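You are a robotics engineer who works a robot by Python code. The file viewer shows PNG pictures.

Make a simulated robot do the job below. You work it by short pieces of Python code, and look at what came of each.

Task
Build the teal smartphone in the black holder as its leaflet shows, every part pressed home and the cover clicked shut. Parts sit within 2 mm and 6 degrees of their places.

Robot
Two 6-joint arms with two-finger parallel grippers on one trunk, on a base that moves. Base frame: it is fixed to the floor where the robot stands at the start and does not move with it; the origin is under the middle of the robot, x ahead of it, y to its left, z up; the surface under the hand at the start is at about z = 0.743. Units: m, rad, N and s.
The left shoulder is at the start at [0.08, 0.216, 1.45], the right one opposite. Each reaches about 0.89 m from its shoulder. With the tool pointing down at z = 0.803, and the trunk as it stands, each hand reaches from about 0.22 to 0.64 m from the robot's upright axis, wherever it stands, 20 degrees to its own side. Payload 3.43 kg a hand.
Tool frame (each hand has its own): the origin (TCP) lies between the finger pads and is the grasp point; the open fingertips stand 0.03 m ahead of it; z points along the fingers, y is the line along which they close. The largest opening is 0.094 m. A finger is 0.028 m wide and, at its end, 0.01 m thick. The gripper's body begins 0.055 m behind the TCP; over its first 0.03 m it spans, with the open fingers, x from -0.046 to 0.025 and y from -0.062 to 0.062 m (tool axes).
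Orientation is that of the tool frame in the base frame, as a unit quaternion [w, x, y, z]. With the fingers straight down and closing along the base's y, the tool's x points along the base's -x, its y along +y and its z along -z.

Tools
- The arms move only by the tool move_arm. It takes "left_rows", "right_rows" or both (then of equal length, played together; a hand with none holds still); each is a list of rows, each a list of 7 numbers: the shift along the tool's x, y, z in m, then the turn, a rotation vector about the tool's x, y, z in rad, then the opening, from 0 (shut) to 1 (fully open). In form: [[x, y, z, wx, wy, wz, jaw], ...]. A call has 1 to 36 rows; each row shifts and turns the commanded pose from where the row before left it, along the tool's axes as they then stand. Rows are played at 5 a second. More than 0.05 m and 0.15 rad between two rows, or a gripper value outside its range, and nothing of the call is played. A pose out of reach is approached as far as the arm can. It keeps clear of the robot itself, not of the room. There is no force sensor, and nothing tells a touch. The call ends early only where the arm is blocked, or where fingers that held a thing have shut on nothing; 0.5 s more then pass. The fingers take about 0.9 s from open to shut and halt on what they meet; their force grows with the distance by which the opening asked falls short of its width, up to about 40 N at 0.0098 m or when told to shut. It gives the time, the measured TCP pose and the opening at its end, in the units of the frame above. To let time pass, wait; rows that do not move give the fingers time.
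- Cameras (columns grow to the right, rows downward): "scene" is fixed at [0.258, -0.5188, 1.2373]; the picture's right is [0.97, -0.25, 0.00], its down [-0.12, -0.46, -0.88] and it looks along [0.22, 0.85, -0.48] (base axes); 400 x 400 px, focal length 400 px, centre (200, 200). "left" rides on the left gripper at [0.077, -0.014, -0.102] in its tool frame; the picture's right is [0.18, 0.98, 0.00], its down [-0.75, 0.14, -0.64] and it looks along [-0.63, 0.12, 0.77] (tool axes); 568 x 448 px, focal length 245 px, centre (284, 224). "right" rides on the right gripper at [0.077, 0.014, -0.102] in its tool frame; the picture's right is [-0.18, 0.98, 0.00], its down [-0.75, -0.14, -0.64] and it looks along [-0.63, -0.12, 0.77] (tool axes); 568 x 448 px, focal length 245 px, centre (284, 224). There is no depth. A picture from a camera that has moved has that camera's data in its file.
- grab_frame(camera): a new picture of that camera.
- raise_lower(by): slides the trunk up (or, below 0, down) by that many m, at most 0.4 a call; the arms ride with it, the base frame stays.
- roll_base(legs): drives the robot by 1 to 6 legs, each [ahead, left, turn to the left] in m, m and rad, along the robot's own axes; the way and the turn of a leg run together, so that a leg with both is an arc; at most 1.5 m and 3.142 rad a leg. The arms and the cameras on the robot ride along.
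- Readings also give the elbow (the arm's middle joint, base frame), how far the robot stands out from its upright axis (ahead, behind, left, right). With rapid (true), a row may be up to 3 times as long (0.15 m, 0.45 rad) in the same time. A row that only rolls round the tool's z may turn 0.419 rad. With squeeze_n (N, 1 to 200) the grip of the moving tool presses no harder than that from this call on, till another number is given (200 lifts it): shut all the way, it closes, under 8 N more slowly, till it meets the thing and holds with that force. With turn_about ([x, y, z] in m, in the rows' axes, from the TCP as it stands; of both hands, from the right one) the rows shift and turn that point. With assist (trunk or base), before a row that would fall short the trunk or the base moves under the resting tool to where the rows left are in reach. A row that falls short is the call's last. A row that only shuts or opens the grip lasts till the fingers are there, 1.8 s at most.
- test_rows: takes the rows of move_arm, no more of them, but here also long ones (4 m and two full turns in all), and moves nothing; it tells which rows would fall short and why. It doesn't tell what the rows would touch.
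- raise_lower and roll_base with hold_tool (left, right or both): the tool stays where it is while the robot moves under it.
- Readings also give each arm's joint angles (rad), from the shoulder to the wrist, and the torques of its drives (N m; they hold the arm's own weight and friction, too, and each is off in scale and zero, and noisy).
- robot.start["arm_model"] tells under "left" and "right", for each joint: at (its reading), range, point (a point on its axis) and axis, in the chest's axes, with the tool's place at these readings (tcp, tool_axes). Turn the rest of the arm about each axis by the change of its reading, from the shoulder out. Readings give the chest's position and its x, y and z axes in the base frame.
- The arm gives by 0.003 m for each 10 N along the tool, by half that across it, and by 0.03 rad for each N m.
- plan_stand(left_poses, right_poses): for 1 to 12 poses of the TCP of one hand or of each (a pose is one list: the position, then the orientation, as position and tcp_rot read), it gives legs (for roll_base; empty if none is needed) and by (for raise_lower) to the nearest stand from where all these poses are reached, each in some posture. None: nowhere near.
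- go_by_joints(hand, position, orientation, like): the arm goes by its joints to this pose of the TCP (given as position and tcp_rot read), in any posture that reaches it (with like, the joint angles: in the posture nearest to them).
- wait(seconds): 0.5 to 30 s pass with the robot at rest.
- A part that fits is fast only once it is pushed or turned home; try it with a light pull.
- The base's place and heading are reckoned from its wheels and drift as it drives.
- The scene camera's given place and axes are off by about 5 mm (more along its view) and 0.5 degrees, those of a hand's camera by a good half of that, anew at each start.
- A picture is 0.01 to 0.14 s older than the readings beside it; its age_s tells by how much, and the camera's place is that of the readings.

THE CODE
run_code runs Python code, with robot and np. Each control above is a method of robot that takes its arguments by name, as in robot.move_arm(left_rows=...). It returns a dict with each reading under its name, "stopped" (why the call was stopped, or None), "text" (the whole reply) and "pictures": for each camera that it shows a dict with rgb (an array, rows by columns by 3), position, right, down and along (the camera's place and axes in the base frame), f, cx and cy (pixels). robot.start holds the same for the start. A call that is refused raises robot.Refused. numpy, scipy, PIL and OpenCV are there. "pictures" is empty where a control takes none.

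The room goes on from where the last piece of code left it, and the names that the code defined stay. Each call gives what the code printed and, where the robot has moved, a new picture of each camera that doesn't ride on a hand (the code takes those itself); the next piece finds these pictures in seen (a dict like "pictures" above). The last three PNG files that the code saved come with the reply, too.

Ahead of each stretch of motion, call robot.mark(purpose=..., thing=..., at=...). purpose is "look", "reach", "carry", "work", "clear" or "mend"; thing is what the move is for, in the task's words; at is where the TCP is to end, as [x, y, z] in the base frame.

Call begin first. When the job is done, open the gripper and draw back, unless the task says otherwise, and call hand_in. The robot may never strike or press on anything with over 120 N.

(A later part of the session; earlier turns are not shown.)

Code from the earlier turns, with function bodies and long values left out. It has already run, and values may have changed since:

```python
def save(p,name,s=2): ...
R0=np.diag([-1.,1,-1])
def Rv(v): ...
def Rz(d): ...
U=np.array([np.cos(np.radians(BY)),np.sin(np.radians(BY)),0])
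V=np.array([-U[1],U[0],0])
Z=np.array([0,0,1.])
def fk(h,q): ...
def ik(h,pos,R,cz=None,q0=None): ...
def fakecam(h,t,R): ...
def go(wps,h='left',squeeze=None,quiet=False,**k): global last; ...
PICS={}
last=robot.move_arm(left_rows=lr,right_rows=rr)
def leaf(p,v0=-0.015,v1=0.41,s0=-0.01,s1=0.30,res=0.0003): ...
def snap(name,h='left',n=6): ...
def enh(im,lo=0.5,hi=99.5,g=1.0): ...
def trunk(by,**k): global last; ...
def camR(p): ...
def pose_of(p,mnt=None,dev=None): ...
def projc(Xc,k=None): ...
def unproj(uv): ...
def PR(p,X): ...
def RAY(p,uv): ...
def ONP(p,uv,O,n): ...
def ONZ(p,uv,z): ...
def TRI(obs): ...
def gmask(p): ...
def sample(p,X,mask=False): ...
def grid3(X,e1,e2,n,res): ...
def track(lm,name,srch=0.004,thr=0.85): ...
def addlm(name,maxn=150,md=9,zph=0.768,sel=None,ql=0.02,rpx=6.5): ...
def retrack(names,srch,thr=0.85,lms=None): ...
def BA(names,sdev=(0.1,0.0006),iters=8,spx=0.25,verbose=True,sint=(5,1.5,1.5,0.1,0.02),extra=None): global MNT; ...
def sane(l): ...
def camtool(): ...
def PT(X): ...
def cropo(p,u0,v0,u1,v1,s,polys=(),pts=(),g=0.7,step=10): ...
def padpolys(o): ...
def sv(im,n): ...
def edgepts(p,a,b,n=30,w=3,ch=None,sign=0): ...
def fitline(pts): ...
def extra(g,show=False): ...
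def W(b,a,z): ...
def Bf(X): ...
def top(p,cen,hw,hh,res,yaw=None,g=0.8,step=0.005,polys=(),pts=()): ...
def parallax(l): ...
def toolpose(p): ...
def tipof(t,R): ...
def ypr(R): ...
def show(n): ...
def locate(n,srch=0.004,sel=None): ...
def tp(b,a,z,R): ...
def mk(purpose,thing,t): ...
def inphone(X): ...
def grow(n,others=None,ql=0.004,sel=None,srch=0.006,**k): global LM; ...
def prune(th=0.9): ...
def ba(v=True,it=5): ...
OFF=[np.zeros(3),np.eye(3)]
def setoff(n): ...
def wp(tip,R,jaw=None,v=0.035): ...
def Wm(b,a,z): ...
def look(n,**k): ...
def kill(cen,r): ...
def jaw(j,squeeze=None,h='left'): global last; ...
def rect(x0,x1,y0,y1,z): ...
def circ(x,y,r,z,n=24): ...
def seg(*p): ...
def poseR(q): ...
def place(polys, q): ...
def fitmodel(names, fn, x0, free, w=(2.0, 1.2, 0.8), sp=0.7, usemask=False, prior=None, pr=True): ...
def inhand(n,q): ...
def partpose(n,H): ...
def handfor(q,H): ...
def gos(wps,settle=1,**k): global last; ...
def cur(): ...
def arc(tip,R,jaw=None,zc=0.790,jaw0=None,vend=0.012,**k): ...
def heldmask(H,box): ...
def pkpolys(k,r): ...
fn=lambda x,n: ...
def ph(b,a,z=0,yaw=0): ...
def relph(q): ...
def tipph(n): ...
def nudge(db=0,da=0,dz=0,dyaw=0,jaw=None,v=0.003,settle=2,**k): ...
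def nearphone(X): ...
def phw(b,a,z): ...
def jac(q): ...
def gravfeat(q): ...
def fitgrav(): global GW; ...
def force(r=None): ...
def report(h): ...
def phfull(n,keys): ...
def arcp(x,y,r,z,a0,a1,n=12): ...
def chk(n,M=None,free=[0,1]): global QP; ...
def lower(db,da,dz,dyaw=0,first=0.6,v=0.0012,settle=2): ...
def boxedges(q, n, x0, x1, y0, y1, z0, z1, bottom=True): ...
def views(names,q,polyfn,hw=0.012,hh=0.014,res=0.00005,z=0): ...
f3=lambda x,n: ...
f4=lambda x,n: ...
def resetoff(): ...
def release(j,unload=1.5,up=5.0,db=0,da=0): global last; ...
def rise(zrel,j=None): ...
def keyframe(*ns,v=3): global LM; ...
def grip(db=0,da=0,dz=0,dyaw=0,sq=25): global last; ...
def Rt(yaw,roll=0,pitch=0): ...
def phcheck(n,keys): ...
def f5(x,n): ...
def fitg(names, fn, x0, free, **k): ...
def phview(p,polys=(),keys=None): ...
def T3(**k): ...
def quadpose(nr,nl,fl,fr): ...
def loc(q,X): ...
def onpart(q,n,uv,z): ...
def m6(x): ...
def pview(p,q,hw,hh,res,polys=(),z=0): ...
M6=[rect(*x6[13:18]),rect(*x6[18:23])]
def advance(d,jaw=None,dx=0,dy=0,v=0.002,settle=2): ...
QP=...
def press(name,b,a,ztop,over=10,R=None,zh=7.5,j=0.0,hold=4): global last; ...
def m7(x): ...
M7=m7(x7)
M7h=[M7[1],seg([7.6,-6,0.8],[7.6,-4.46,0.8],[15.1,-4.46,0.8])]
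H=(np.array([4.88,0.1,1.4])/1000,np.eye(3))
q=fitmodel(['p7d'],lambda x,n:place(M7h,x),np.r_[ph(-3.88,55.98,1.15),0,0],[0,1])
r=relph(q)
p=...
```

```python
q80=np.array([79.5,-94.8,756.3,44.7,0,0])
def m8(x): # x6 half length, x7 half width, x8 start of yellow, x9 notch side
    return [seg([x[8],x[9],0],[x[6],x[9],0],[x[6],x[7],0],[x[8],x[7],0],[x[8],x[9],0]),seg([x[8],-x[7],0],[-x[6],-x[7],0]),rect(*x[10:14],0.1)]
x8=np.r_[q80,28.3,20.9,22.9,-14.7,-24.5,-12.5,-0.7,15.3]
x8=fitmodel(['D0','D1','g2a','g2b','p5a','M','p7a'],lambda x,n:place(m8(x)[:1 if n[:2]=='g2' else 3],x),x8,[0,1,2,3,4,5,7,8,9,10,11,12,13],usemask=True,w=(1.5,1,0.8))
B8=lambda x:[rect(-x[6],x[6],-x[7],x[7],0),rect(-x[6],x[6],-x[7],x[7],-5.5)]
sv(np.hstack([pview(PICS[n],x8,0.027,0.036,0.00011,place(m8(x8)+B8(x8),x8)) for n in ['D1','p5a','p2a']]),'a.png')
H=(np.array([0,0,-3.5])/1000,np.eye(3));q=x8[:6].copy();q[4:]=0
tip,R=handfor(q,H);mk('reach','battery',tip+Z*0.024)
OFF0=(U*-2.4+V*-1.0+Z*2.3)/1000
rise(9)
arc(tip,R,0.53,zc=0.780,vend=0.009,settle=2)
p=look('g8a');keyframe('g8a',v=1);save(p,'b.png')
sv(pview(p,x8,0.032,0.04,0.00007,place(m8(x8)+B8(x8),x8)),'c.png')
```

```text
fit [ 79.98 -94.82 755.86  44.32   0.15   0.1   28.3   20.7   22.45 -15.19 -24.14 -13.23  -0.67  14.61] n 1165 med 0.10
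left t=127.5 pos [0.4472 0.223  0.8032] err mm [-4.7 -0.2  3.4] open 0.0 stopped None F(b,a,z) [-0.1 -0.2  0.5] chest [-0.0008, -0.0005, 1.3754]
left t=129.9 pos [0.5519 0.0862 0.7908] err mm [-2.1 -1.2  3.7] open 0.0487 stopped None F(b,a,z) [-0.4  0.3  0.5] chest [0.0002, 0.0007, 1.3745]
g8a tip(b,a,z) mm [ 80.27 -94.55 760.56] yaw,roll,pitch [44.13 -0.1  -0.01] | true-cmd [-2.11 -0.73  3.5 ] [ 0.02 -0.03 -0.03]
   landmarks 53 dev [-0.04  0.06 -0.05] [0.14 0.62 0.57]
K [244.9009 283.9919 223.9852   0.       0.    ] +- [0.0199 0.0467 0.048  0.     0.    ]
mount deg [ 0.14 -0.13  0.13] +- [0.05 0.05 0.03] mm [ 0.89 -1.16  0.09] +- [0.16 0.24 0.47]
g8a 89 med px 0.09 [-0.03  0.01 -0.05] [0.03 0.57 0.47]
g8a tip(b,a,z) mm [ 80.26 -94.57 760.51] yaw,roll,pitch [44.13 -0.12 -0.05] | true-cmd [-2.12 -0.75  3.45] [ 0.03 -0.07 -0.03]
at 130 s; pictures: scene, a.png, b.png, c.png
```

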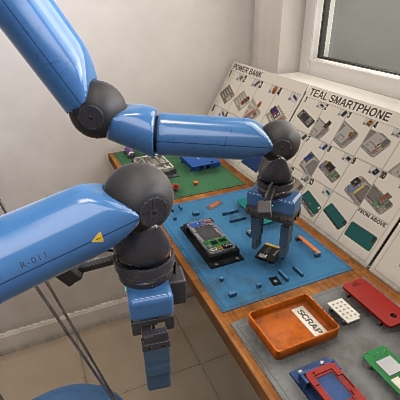

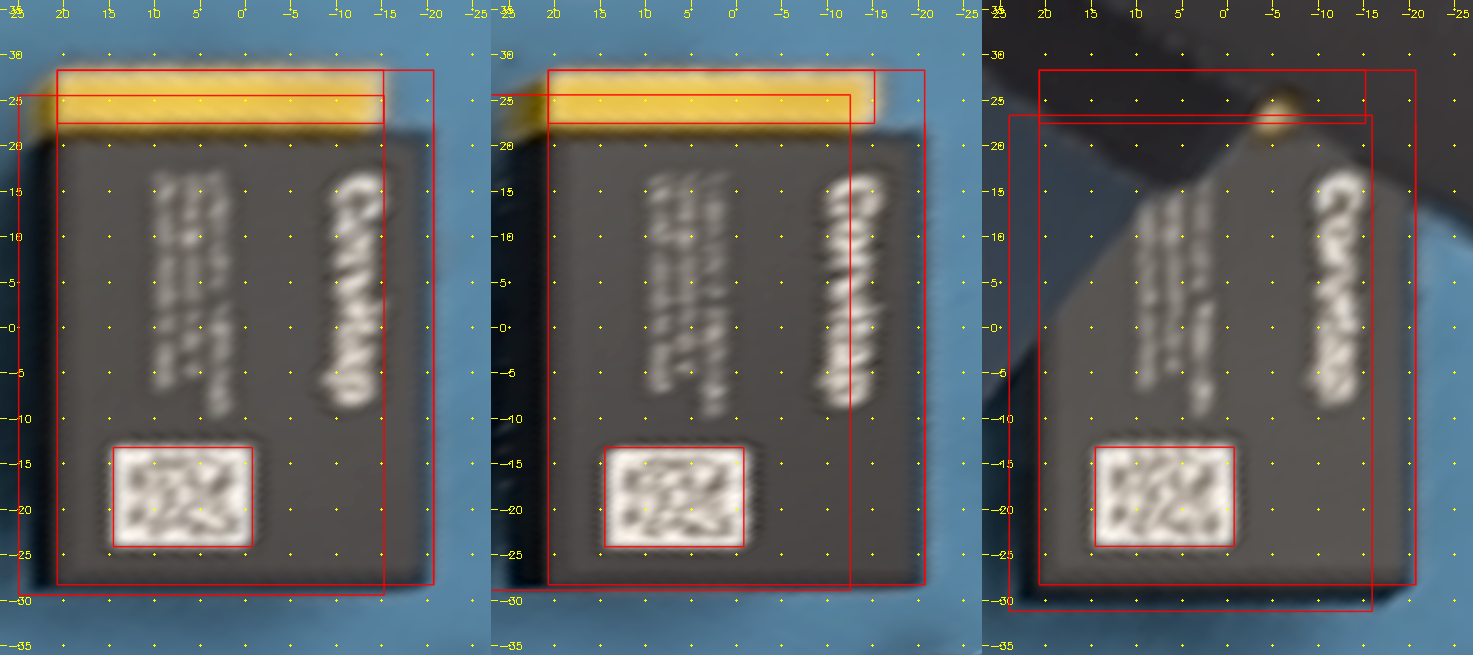

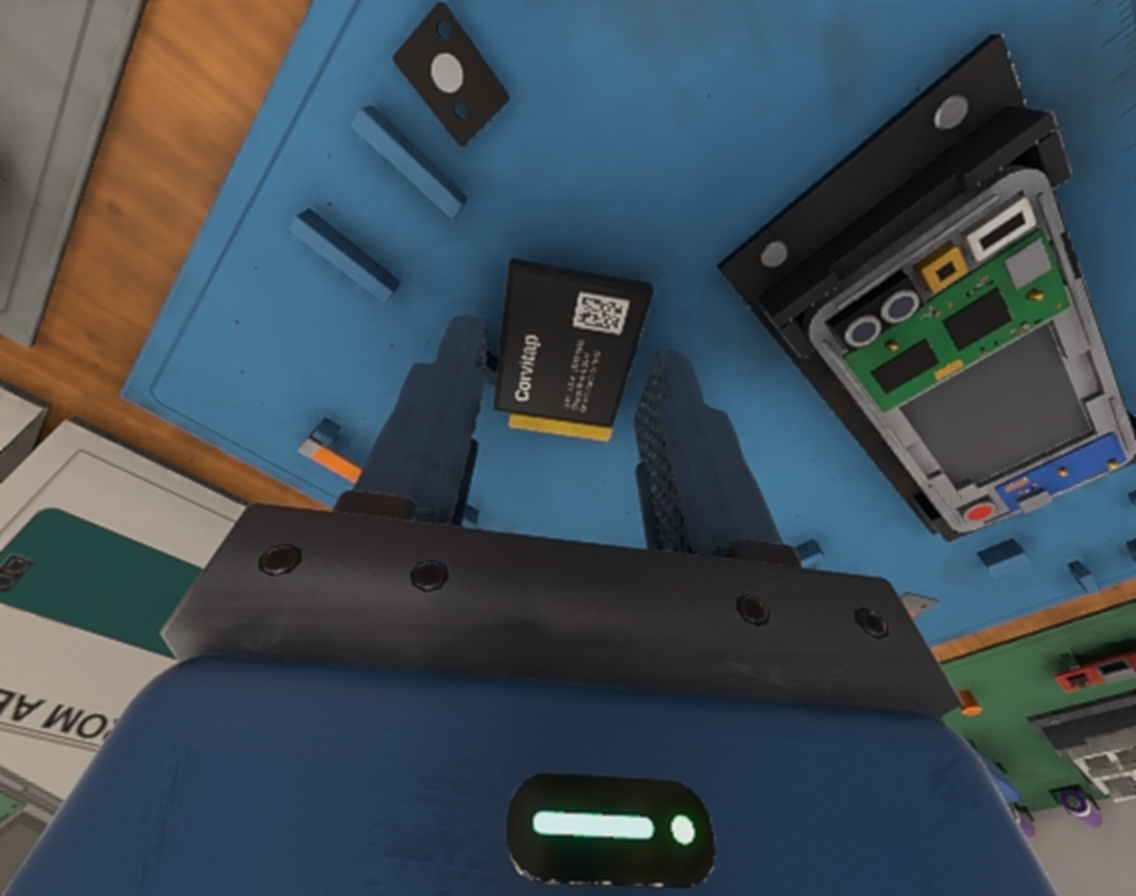

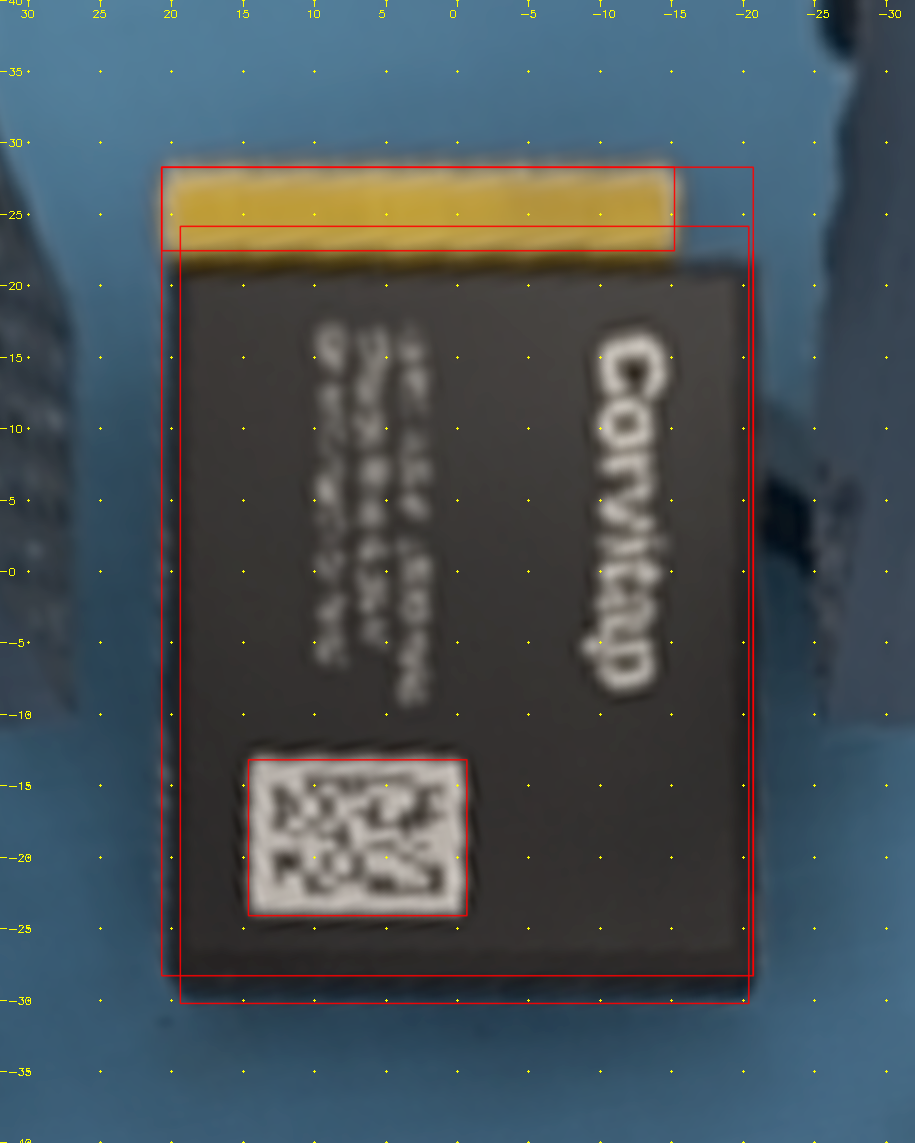

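```python
M8=m8(x8)[::2];q8=fitmodel(['g8a'],lambda x,n:place(M8,x),x8[:6],[0,1,3]);print(fitmodel(['g8a'],lambda x,n:place(M8,x),x8[:6],[0,1,2,3]));kill(Wm(*q8[:3]),0.04)
grip(-0.2,-0.2,-6.6,0.2,sq=16);p=look('g8b')
h=inhand('g8b',q8);print(h[0]*1000,ypr(h[1]@R0))
for fr in ([0,1,3],[0,1,2,3]):
    q=fitmodel(['g8b'],lambda x,n:place(M8,x),q8,fr);h=inhand('g8b',q);print(h[0]*1000,ypr(h[1]@R0))
sv(cropo(p,220,120,360,240,8,[PR(p,pl) for pl in place(M8,q8)]),'a.png')
```

```text
fit [ 79.99 -94.89 755.86  44.2    0.15   0.1 ] n 177 med 0.15
fit [ 80.32 -94.47 755.07  44.28   0.15   0.1 ] n 178 med 0.10
[ 80.3228 -94.468  755.0746  44.2784   0.1488   0.0974]
left t=132.0 pos [0.5522 0.0876 0.7831] err mm [-1.6  0.4  2.6] open 0.0413 stopped None F(b,a,z) [ 0.2 -0.  -0.1] chest [0.0004, 0.0007, 1.3745]
g8b tip(b,a,z) mm [ 80.55 -94.62 753.27] yaw,roll,pitch [44.66 -0.    0.02] | true-cmd [-1.63 -0.6   2.81] [0.06 0.06 0.3 ]
   landmarks 65 dev [ 0.02  0.16 -0.07] [ 0.12 -0.11  0.61]
[-0.6163  0.1025  2.5868] [-0.4556  0.1527  0.0731]
fit [ 79.88 -94.66 755.86  44.23   0.15   0.1 ] n 177 med 0.15
[-0.5769  0.3449  2.5869] [-0.4292  0.1527  0.0731]
fit [ 80.2  -94.31 755.16  44.25   0.15   0.1 ] n 178 med 0.10
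[-0.1038  0.4531  1.8866] [-0.4029  0.1527  0.0731]
at 132 s; pictures: scene, a.png
```

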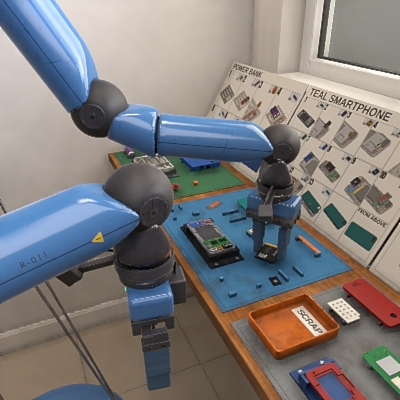

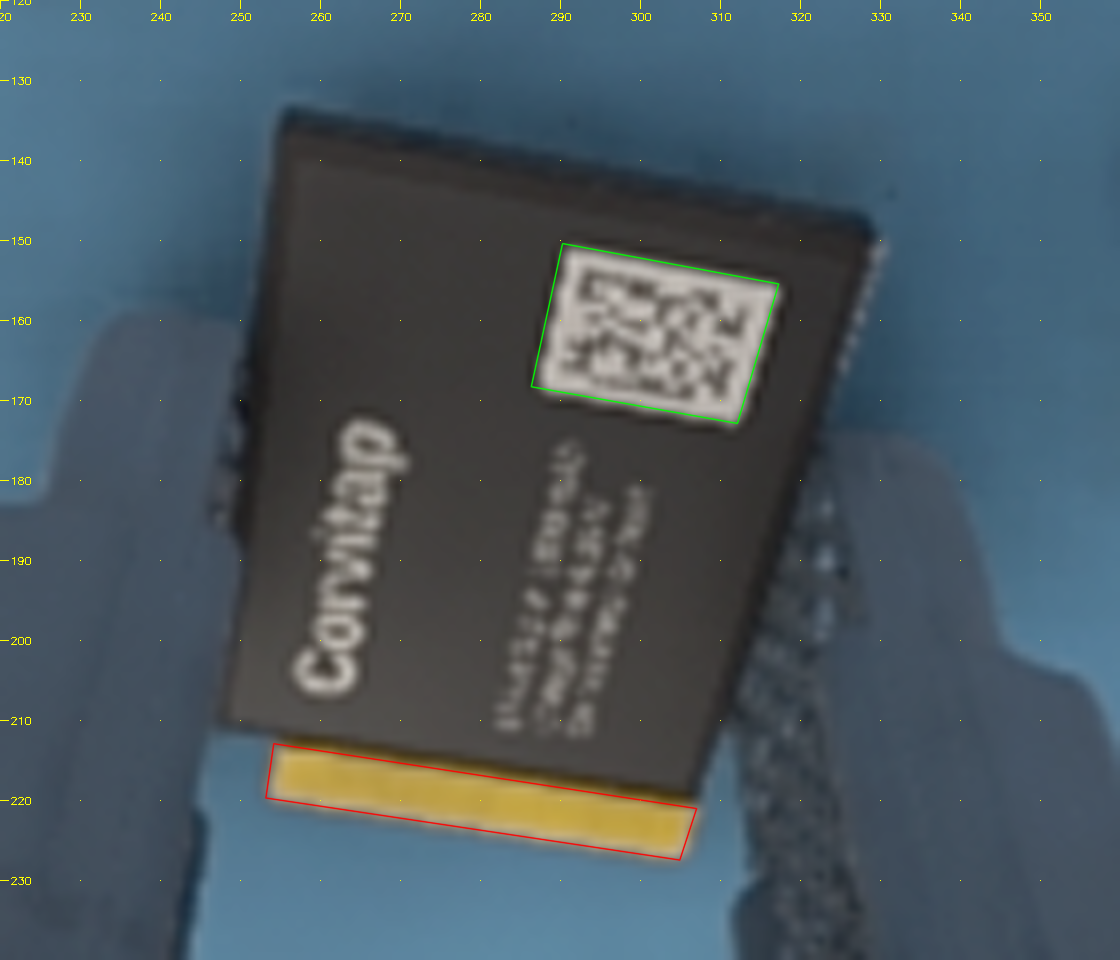

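```python
H=(np.array([-0.62,0.3,2.55])/1000,Rz(-0.35));HM=heldmask(H,[-30,30,-22,22,-6,1])
OFF0=(U*-2.2+V*-0.7+Z*2.3)/1000;resetoff();OFF[1]=Rv(np.radians([0,0,0.1]))
tip,R=handfor(ph(3.14,16.53,5.3+3.5,90),H);mk('carry','battery',tip+Z*0.025)
arc(tip,R,zc=0.783,vend=0.006,settle=2)
p=look('p8a',extra=HM);keyframe('p8a',v=1);KEYS=['out'];QP=phcheck('p8a',KEYS);print(relph(fitmodel(['p8a'],lambda x,n:place(M8,x),partpose('p8a',H),[0,1,3])))
print(relph(fitmodel(['p8a'],lambda x,n:place(M6,x),np.r_[ph(3.12,-29.02,1.2),0,0],[0,1,3])))
save(p,'a.png');sv(phview(p,keys=['out','bat']),'b.png')
```

```text
left t=135.1 pos [0.4466 0.1833 0.8008] err mm [-1.7  0.2  3.7] open 0.0413 stopped None F(b,a,z) [ 0.6  0.2 -1. ] chest [0.0003, 0.0008, 1.3745]
p8a tip(b,a,z) mm [ -7.6   17.44 769.69] yaw,roll,pitch [100.01  -0.23   0.34] | true-cmd [-1.86 -0.85  2.61] [-0.29 -0.28  0.06]
   landmarks 39 dev [-0.08  0.01 -0.04] [0.39 0.26 0.1 ]
K [244.9008 283.9891 223.9852   0.       0.    ] +- [0.0199 0.046  0.0474 0.     0.    ]
mount deg [ 0.15 -0.12  0.13] +- [0.05 0.05 0.03] mm [ 0.86 -1.13  0.03] +- [0.15 0.24 0.44]
p8a 48 med px 0.09 [-0.04  0.01 -0.04] [0.29 0.19 0.05]
p8a tip(b,a,z) mm [ -7.68  17.46 769.68] yaw,roll,pitch [100.02  -0.24   0.3 ] | true-cmd [-1.94 -0.82  2.6 ] [-0.25 -0.29  0.06]
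fit [-11.43   0.62 763.13   9.69   0.     0.  ] n 231 med 0.10
fit [ -8.1   16.91 772.24  99.33  -0.24   0.3 ] n 168 med 0.20
[ 3.33 16.28  9.11 89.63 -0.24  0.3 ]
fit [ -8.07 -28.49 764.33   9.63   0.     0.  ] n 135 med 0.10
[  3.37 -29.11   1.2   -0.06   0.     0.  ]
at 135 s; pictures: scene, a.png, b.png
```

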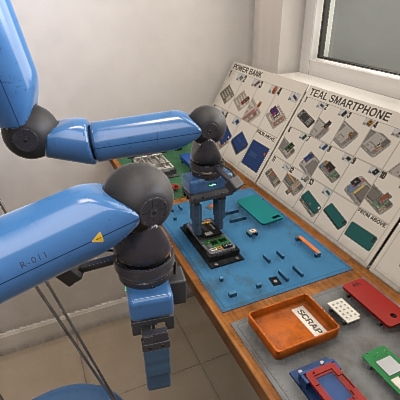

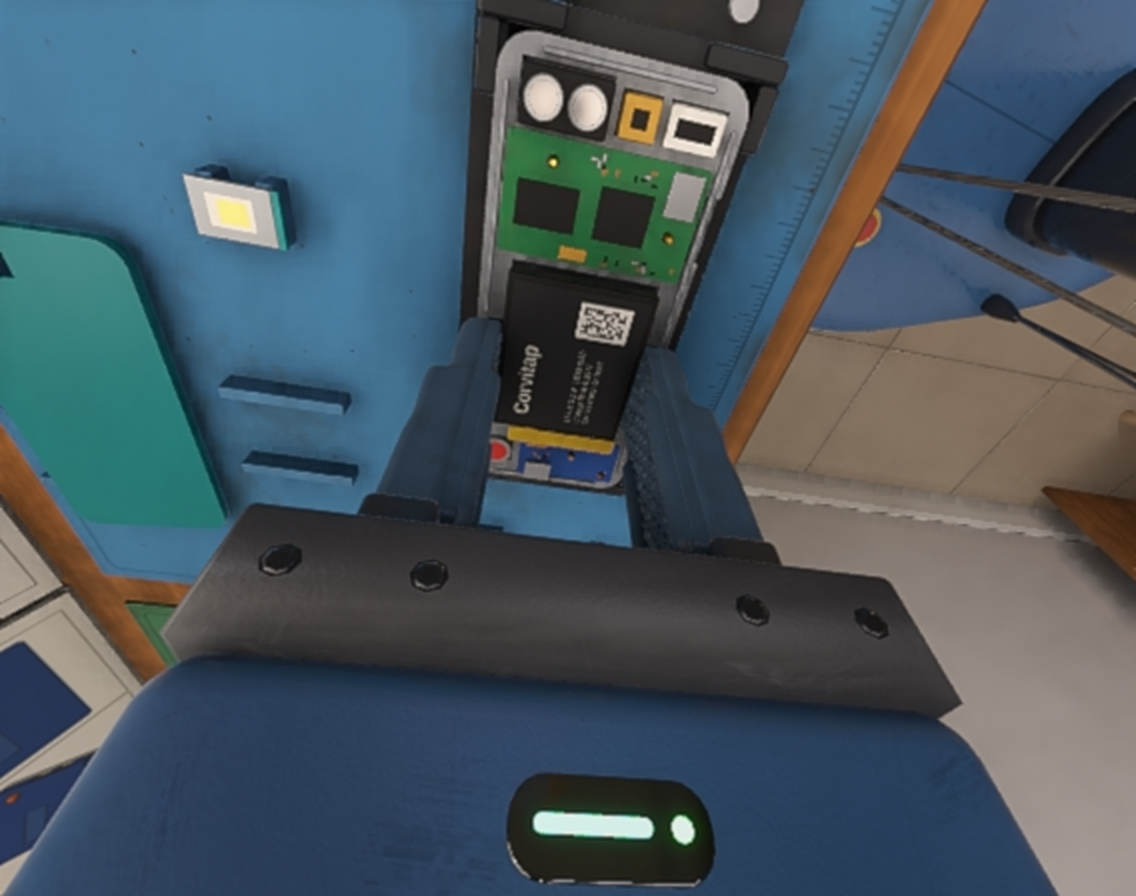

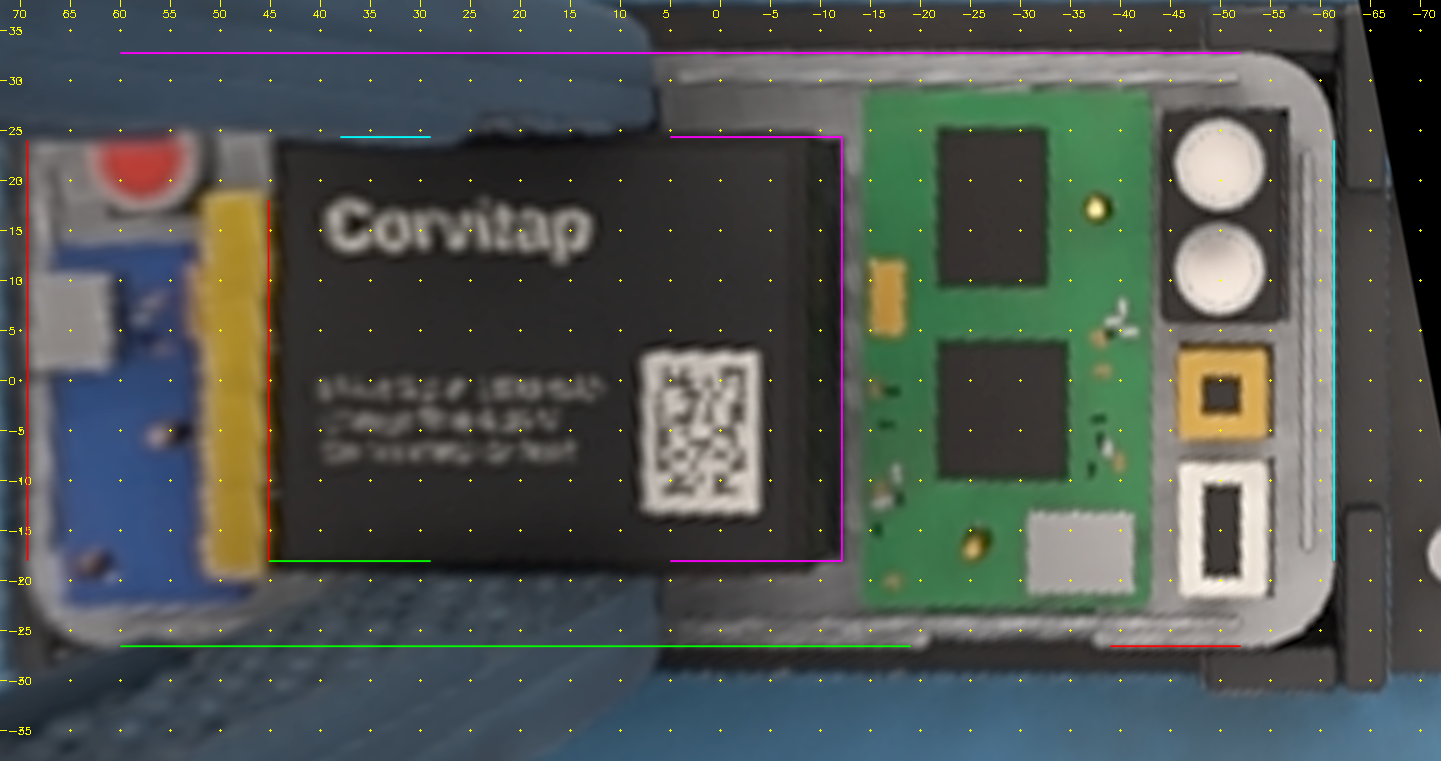

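```python
lower(-0.12,0.15,5.0,dyaw=0.1,first=0.5);p=chk('p8b',M8,[0,1,3])
sv(cropo(p,220,120,360,240,8),'a.png')
```

```text
left t=136.6 pos [0.4462 0.1829 0.7947] err mm [-1.9 -0.3  2.6] open 0.0413 stopped None F(b,a,z) [0.1 0.4 0.8] chest [0.0002, 0.0007, 1.3745]
p8b tip(b,a,z) mm [ -7.98  17.94 765.09] yaw,roll,pitch [99.95 -0.23  0.3 ] | true-cmd [-2.12 -0.49  3.01] [-0.25 -0.28 -0.1 ]
   landmarks 47 dev [-0.05 -0.02  0.01] [ 0.75 -0.73  0.35]
fit [-11.46   0.61 763.13   9.67   0.     0.  ] n 227 med 0.10
   tip [ 3.47 17.33  1.96 90.28 -0.23  0.3 ] predicted [ 3.16 16.72  4.51 89.93 -0.24  0.3 ]
   seen [ 3.   16.74  4.51 89.67 -0.24  0.3 ]
at 137 s; pictures: scene, a.png
```

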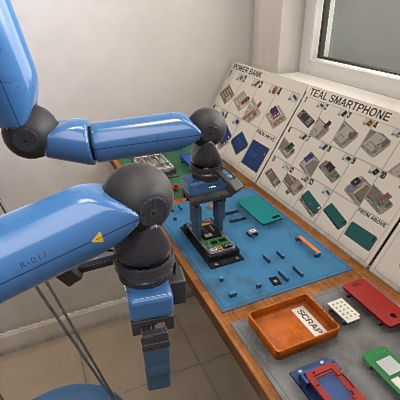

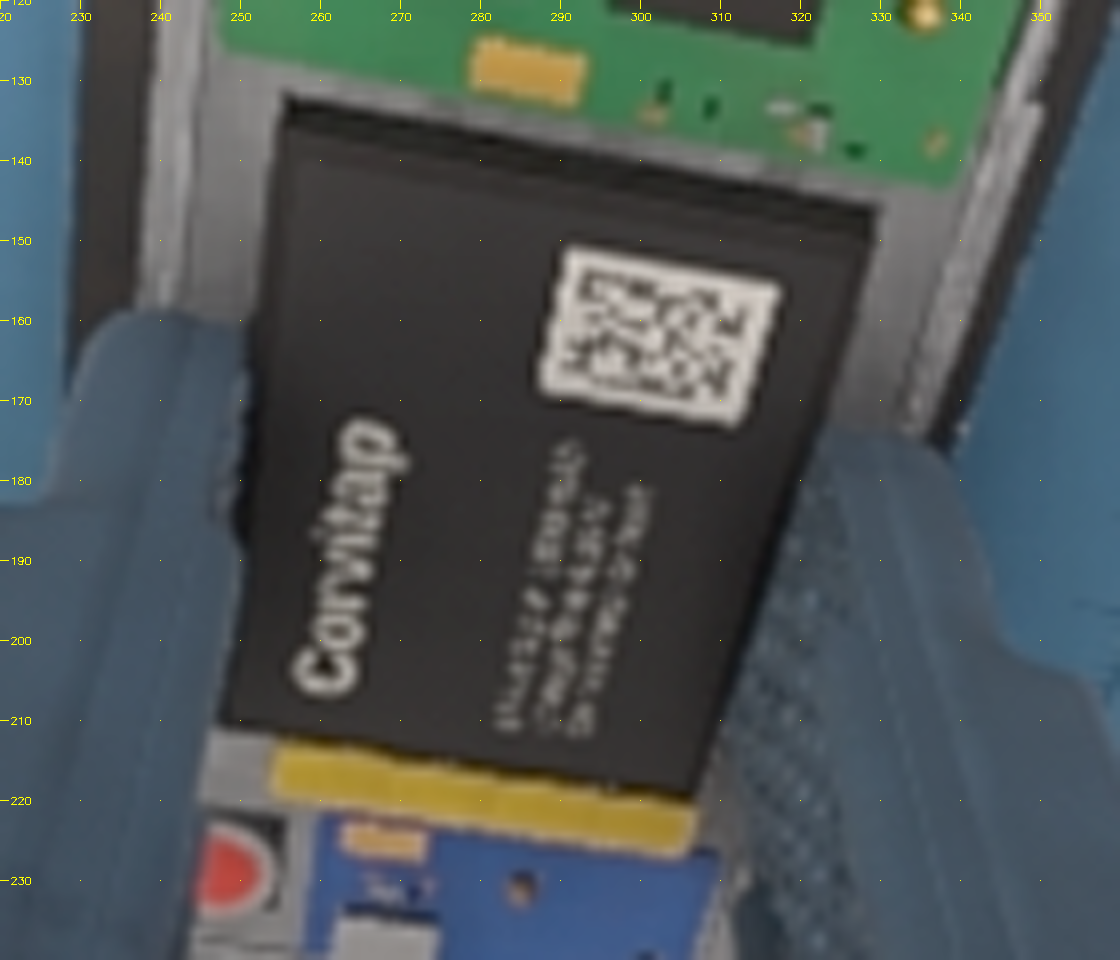

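```python
mk('clear','battery',np.array(last['left_position'])+Z*0.005)
release(0.49,0.3,5.0);p=chk('p8c')
q=fitmodel(['p8c'],lambda x,n:place(M8,x),np.r_[ph(3.14,16.53,3.0,90),0,0],[0,1,3]);r=relph(q);print(r)
print(relph(fitmodel(['p8c'],lambda x,n:place(M8,x),q,range(6))))
sv(cropo(p,220,120,360,240,8,[PR(p,pl) for pl in place(M8,ph(3.14,16.53,3.0,90))]),'a.png')
if abs(r[1]-16.5)<0.7 and abs(r[0]-3.1)<0.6:
    mk('work','battery',phw(3.1,16.5,33));HM=[]
    p=press('p8d',3.1,16.5,3.3,over=8,R=Rt(QP[3]+90,0,0))
sv(np.hstack([top(PICS[n],Wm(47,-167,744),0.017,0.017,0.00007) for n in ['D1','g8a','p2a']]),'b.png')
```

```text
left t=139.0 pos [0.4469 0.183  0.8   ] err mm [-1.2 -0.2  2.6] open 0.0451 stopped None F(b,a,z) [-0.2  0.1 -0.1] chest [0.0004, 0.0007, 1.3745]
p8c tip(b,a,z) mm [ -7.02  17.79 769.85] yaw,roll,pitch [99.99 -0.04  0.18] | true-cmd [-1.16 -0.64  2.47] [-0.17 -0.07 -0.07]
   landmarks 47 dev [-0.06  0.08 -0.02] [ 0.25 -1.19 -0.9 ]
fit [-11.51   0.2  763.13   9.53   0.     0.  ] n 234 med 0.10
   tip [ 4.44 17.61  6.72 90.45 -0.04  0.18] predicted [ 4.14 16.99  9.27 90.1  -0.04  0.18]
fit [ -8.56  16.33 766.13  99.78   0.     0.  ] n 162 med 0.30
[ 2.9  16.14  3.   90.25  0.    0.  ]
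fit [ -9.    18.4  761.86  98.83   0.09  -2.2 ] n 172 med 0.11
[ 2.46 18.21 -1.27 89.3   0.09 -2.2 ]
left t=143.7 pos [0.4456 0.1829 0.7953] err mm [-2.4  0.8  9.2] open 0.0003 stopped None F(b,a,z) [-2.1  1.6 13.3] chest [-0.0025, -0.0008, 1.3744]
p8d tip(b,a,z) mm [ -7.89  16.66 765.6 ] yaw,roll,pitch [99.6  -0.04  0.05] | true-cmd [-1.73 -0.73  9.47] [-0.04 -0.05  0.17]
   landmarks 55 dev [-0.1   0.01  0.03] [-1.05  0.28 -0.22]
fit [-11.52   0.2  763.13   9.53   0.     0.  ] n 224 med 0.10
   tip [ 3.58 16.47  2.47 90.07 -0.04  0.05] predicted [ 3.28 15.85  5.02 89.72 -0.04  0.05]
at 144 s; pictures: scene, a.png, b.png
```

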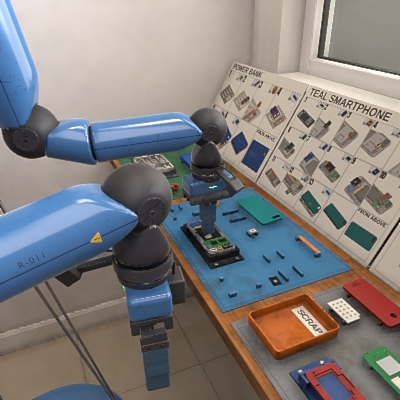

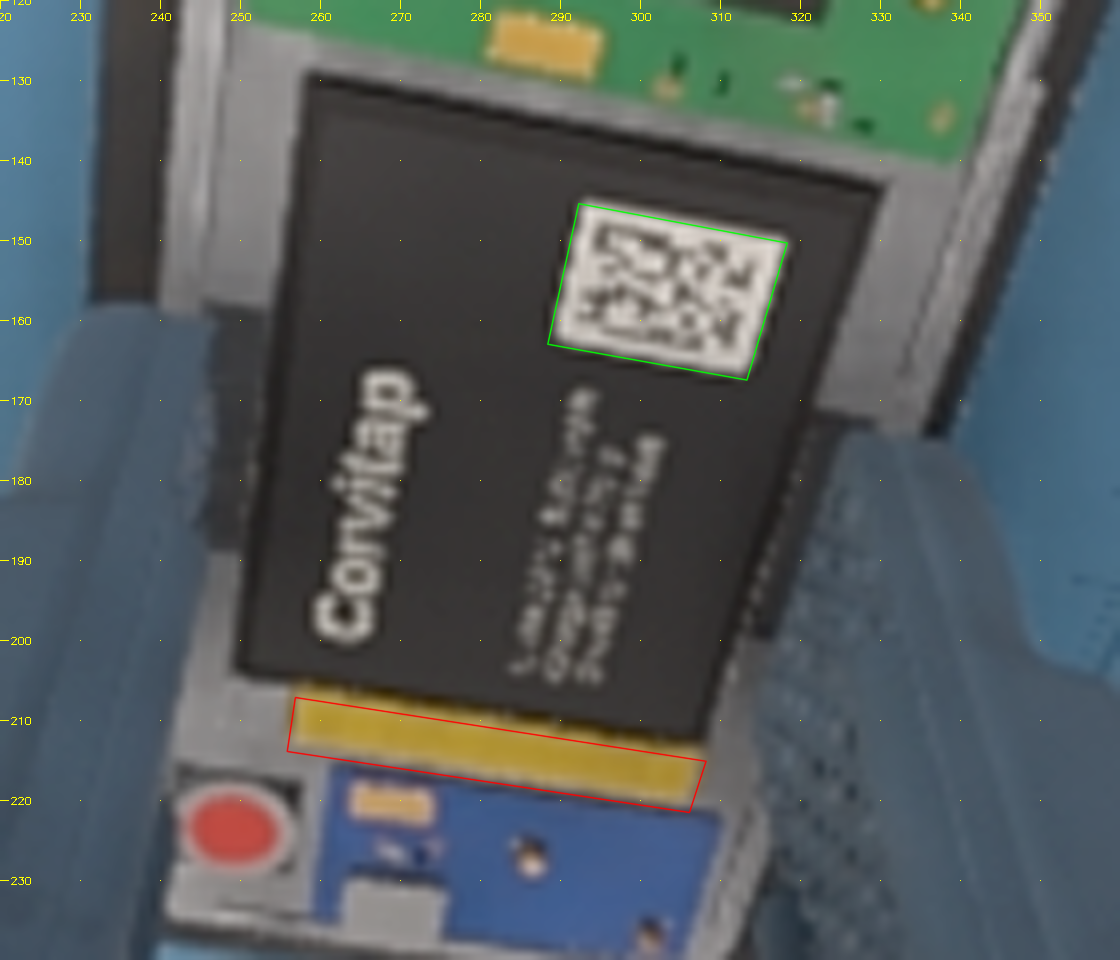

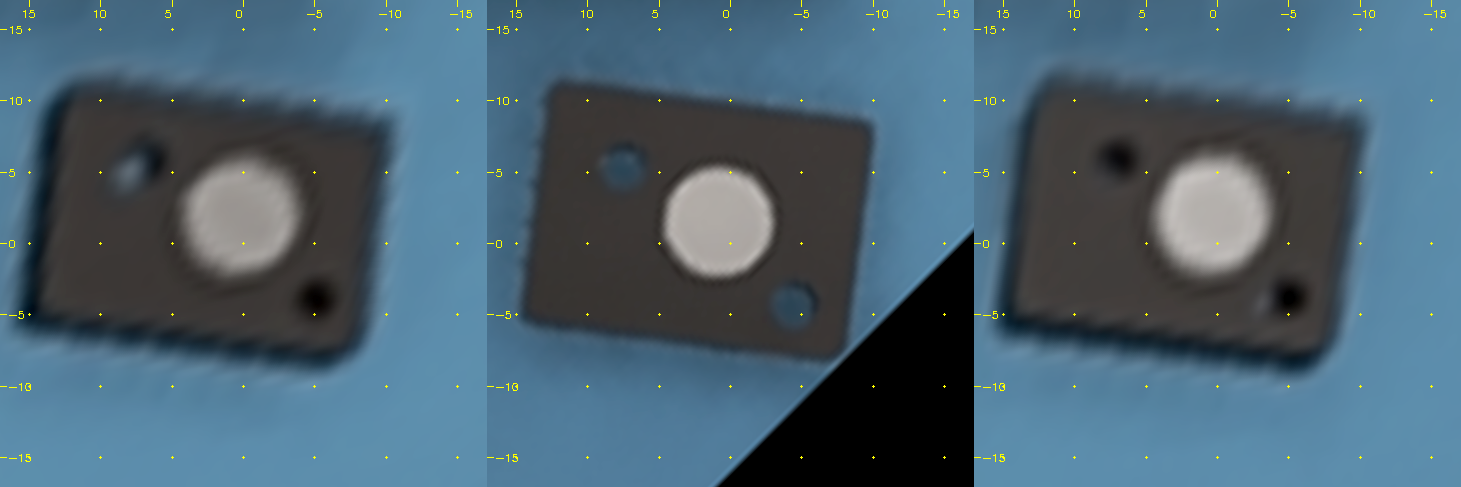

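```python
nudge(0,0,-3.5,v=0.002,settle=2);chk('p8e')
q90=np.array([48.5,-164.7,744.8,92.4,0,0])
def m9(x,n): return [circ(x[8],x[9],x[10],0.1)]+boxedges(q90,n,-x[6],x[6],-x[7],x[7],-x[11],0,bottom=False)+([circ(*x[12:14],1.5,0,12),circ(*x[14:16],1.5,0,12)] if n=='g8a' else [])
x9=fitmodel(['D1','g8a','p2a','D0'],lambda x,n:place(m9(x,n)[:None if n=='g8a' else 1],x),np.r_[q90,11.35,8.35,-1.4,0,3.9,2.3,5.7,-3.1,-7.35,4.95],[0,1,2,3,6,7,8,9,10,12,13,14,15],w=(1,0.8),sp=0.4)
Rp=Rv(np.radians([0,6,0]))
H=(Rp.T@np.array([4.15,0,-3.5])/1000,Rp.T@Rz(90))
tip,R=handfor(x9[:6],H);mk('reach','loudspeaker',tip+Z*0.025);print(Bf(tip)*1000,ypr(R),ik('left',tip+Z*0.025,R))
OFF0=(U*-2.1+V*-0.7+Z*3.0)/1000
rise(9)
arc(tip,R,0.32,zc=0.780,vend=0.009,settle=2,wmax=0.135)
p=look('g9a');keyframe('g9a',v=1);save(p,'a.png')
M9=m9(x9,'g8a')
sv(pview(p,x9,0.018,0.018,0.00005,place(M9,x9)),'b.png')
```

```text
left t=144.6 pos [0.4456 0.1828 0.7953] err mm [-2.4  0.7 12.7] open 0.0003 stopped None F(b,a,z) [-2.8  2.4 21.2] chest [-0.0033, 0.0004, 1.3747]
p8e tip(b,a,z) mm [ -7.87  16.66 765.58] yaw,roll,pitch [99.59 -0.1   0.05] | true-cmd [-1.7  -0.73 12.95] [-0.03 -0.11  0.16]
   landmarks 55 dev [-0.1  -0.    0.03] [-0.98  0.34 -0.22]
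fit [-11.5    0.2  763.13   9.53   0.     0.  ] n 224 med 0.10
   tip [ 3.59 16.47  2.45 90.07 -0.1   0.05] predicted [ 3.28 15.85  5.   89.72 -0.1   0.05]
fit [  48.37 -164.59  744.77   92.32    0.      0.     11.49    8.63   -1.5    -0.18    3.78    2.3     5.69   -2.87   -7.27    5.09] n 410 med 0.06
[  44.2513 -164.0524  748.2697] [2.3191 0.     6.    ] (array([-0.41,  0.5 ,  0.  ,  0.87,  0.05, -1.47,  0.44]), np.float64(0.0), np.float64(0.54))
left t=145.7 pos [0.4446 0.1817 0.8014] err mm [-3.4 -0.4  2.3] open 0.0003 stopped None F(b,a,z) [-0.6  0.5  0.2] chest [-0.0002, -0.0011, 1.3739]
left t=149.7 pos [0.5312 0.0142 0.7783] err mm [-2.1  1.2  3.2] open 0.0299 stopped None F(b,a,z) [ 0.5 -0.4 -0.5] chest [0.001, 0.0005, 1.3749]
g9a tip(b,a,z) mm [  44.77 -163.31  748.37] yaw,roll,pitch [ 2.1  -0.32  5.88] | true-cmd [-1.59  0.05  3.1 ] [-0.24 -0.09 -0.02]
   landmarks 76 dev [-0.03  0.02  0.02] [-0.19 -0.89 -0.26]
K [244.9009 283.9945 223.9852   0.      -0.    ] +- [0.0199 0.0457 0.047  0.     0.    ]
mount deg [ 0.16 -0.11  0.13] +- [0.05 0.05 0.03] mm [ 0.85 -1.11  0.05] +- [0.14 0.24 0.43]
g9a 106 med px 0.10 [-0.04  0.01  0.04] [-0.15 -0.72 -0.28]
g9a tip(b,a,z) mm [  44.85 -163.17  748.36] yaw,roll,pitch [ 2.12 -0.34  5.87] | true-cmd [-1.5   0.19  3.09] [-0.25 -0.1  -0.01]
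at 150 s; pictures: scene, a.png, b.png
```

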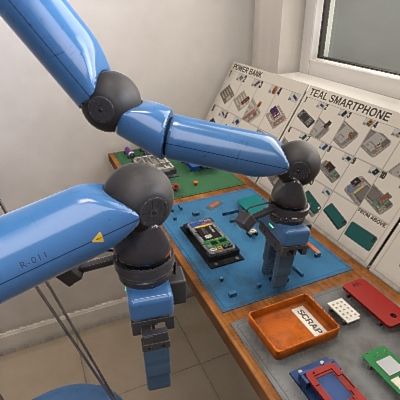

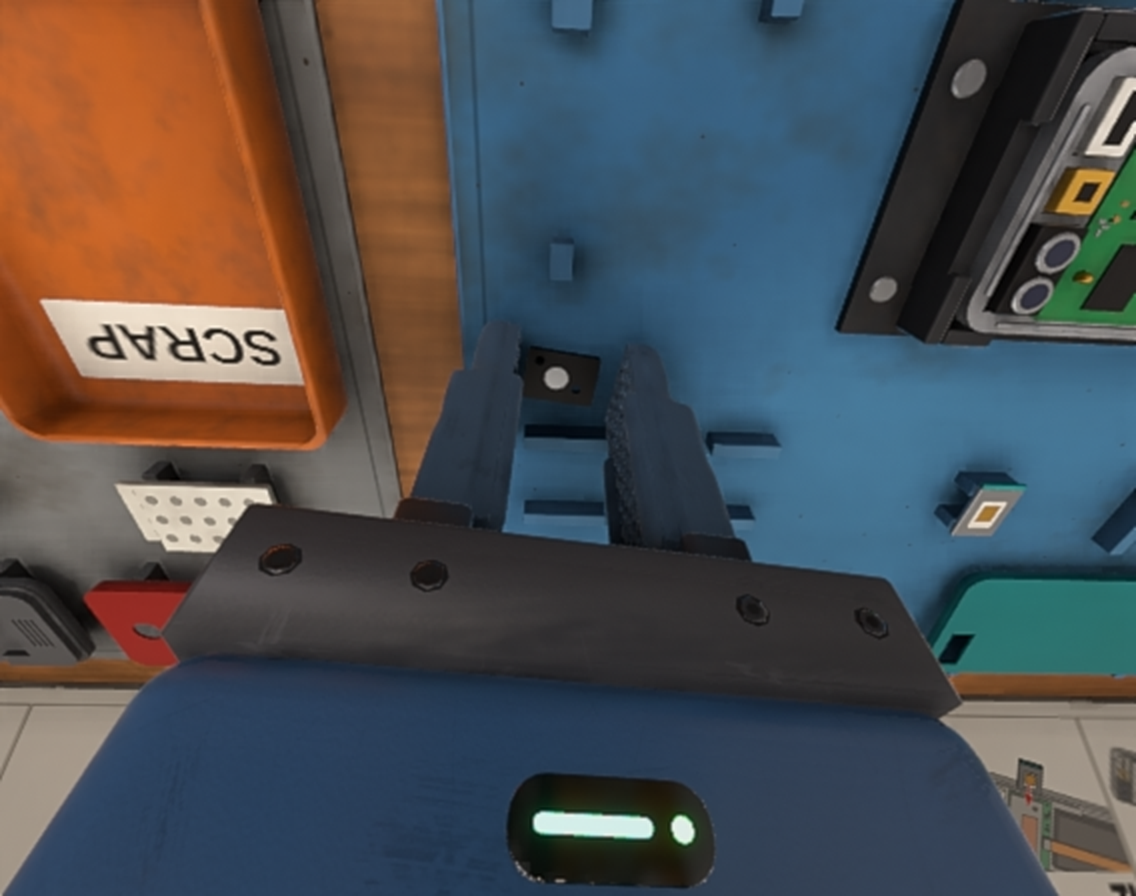

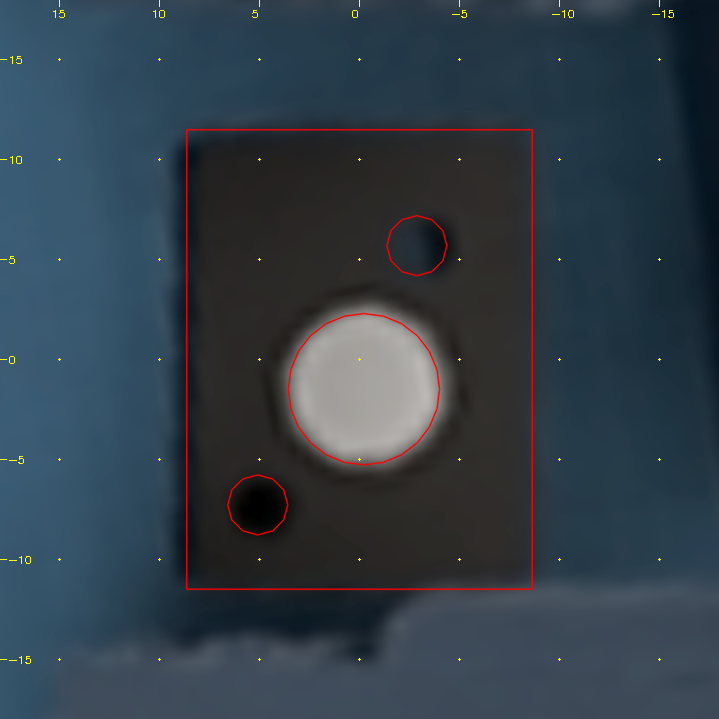

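```python
q9=fitmodel(['g9a'],lambda x,n:place(M9[:1],x),x9[:6],[0,1]);kill(Wm(*q9[:3]),0.018)
grip(-0.3,-0.6,-4.7,sq=14);p=look('g9b')
h=inhand('g9b',q9);print(h[0]*1000,ypr(h[1]@R0))
q=fitmodel(['g9b'],lambda x,n:place(M9[:1],x),q9,[0,1]);h=inhand('g9b',q);print(h[0]*1000)
sv(pview(p,q,0.018,0.018,0.00005,place(M9,q)),'a.png')
```

```text
fit [  48.45 -164.46  744.77   92.32    0.      0.  ] n 26 med 0.10
left t=151.5 pos [0.5309 0.0126 0.7742] err mm [-2.2  0.3  3.8] open 0.0227 stopped None F(b,a,z) [-0.2  0.2  0.7] chest [0.0009, 0.0005, 1.3749]
g9b tip(b,a,z) mm [  43.83 -163.71  744.22] yaw,roll,pitch [ 2.21 -0.23  5.91] | true-cmd [-2.22  0.25  3.65] [-0.15 -0.05  0.07]
   landmarks 89 dev [-0.07  0.01  0.02] [-0.12  0.04 -0.9 ]
[ 4.6036 -0.152   1.0301] [90.1128 -5.9127 -0.2206]
fit [  48.64 -164.21  744.77   92.32    0.      0.  ] n 26 med 0.09
[4.7519 0.1242 1.0466]
at 152 s; pictures: scene, a.png
```

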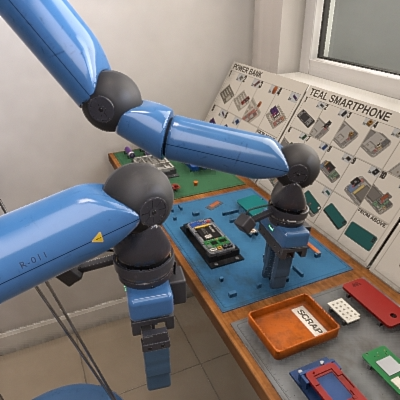

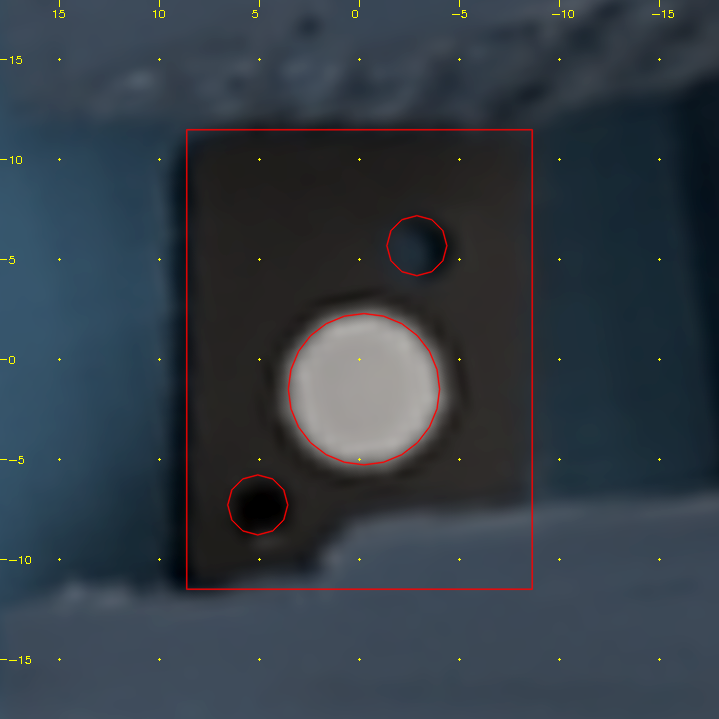

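```python
H=h;HM=heldmask(H,[-13,13,-10,10,-3,1])
OFF0=(U*-2.3+V*-0.3+Z*2.2)/1000;resetoff();OFF[1]=Rv(np.radians([0.1,0,0.1]))
tip,R=handfor(ph(-10.58,56.0,2.3+6.5),H);mk('carry','loudspeaker',tip+Z*0.025);print(Bf(tip)*1000,ypr(R),ik('left',tip+Z*0.03,R))
arc(tip,R,zc=0.783,vend=0.006,settle=2)
p=look('p9a',extra=HM);keyframe('p9a',v=1);KEYS=['out'];QP=phcheck('p9a',KEYS);q=partpose('p9a',H);print(relph(q));q=fitmodel(['p9a'],lambda x,n:place(M9[:1],x),q,[0,1]);print(relph(q))
save(p,'a.png');sv(phview(p,place(M9,q)),'b.png')
```

```text
[-22.0199  61.0695 771.379 ] [-80.586   -0.2323   5.9123] (array([-0.04, -0.02, -0.  ,  1.68, -0.1 , -1.69, -1.38]), np.float64(0.0), np.float64(0.32))
left t=155.4 pos [0.4256 0.2199 0.8016] err mm [-2.2 -0.3  2.6] open 0.0227 stopped None F(b,a,z) [ 0.3  0.1 -0.9] chest [0.0009, 0.0005, 1.3749]
p9a tip(b,a,z) mm [-21.83  62.21 771.43] yaw,roll,pitch [-80.48  -0.     5.81] | true-cmd [-2.11  0.84  2.25] [ 0.03 -0.24  0.19]
   landmarks 52 dev [-0.02  0.15  0.08] [0.14 0.35 0.54]
K [244.9022 284.0072 223.9717   0.      -0.    ] +- [0.0199 0.0449 0.0461 0.     0.    ]
mount deg [ 0.15 -0.12  0.13] +- [0.04 0.05 0.03] mm [ 0.87 -1.15 -0.02] +- [0.14 0.23 0.42]
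p9a 77 med px 0.08 [-0.04  0.08  0.06] [-0.04  0.37  0.34]
p9a tip(b,a,z) mm [-21.87  62.16 771.29] yaw,roll,pitch [-80.49   0.06   5.76] | true-cmd [-2.15  0.79  2.12] [ 0.   -0.31  0.16]
fit [-11.51  -0.34 763.13   9.03   0.     0.  ] n 22 med 0.04
[-10.92  57.55   8.73   0.56  -0.15  -0.29]
fit [-21.75  57.31 771.86   9.59  -0.15  -0.29] n 26 med 0.06
[-10.91  57.52   8.73   0.56  -0.15  -0.29]
at 155 s; pictures: scene, a.png, b.png
```

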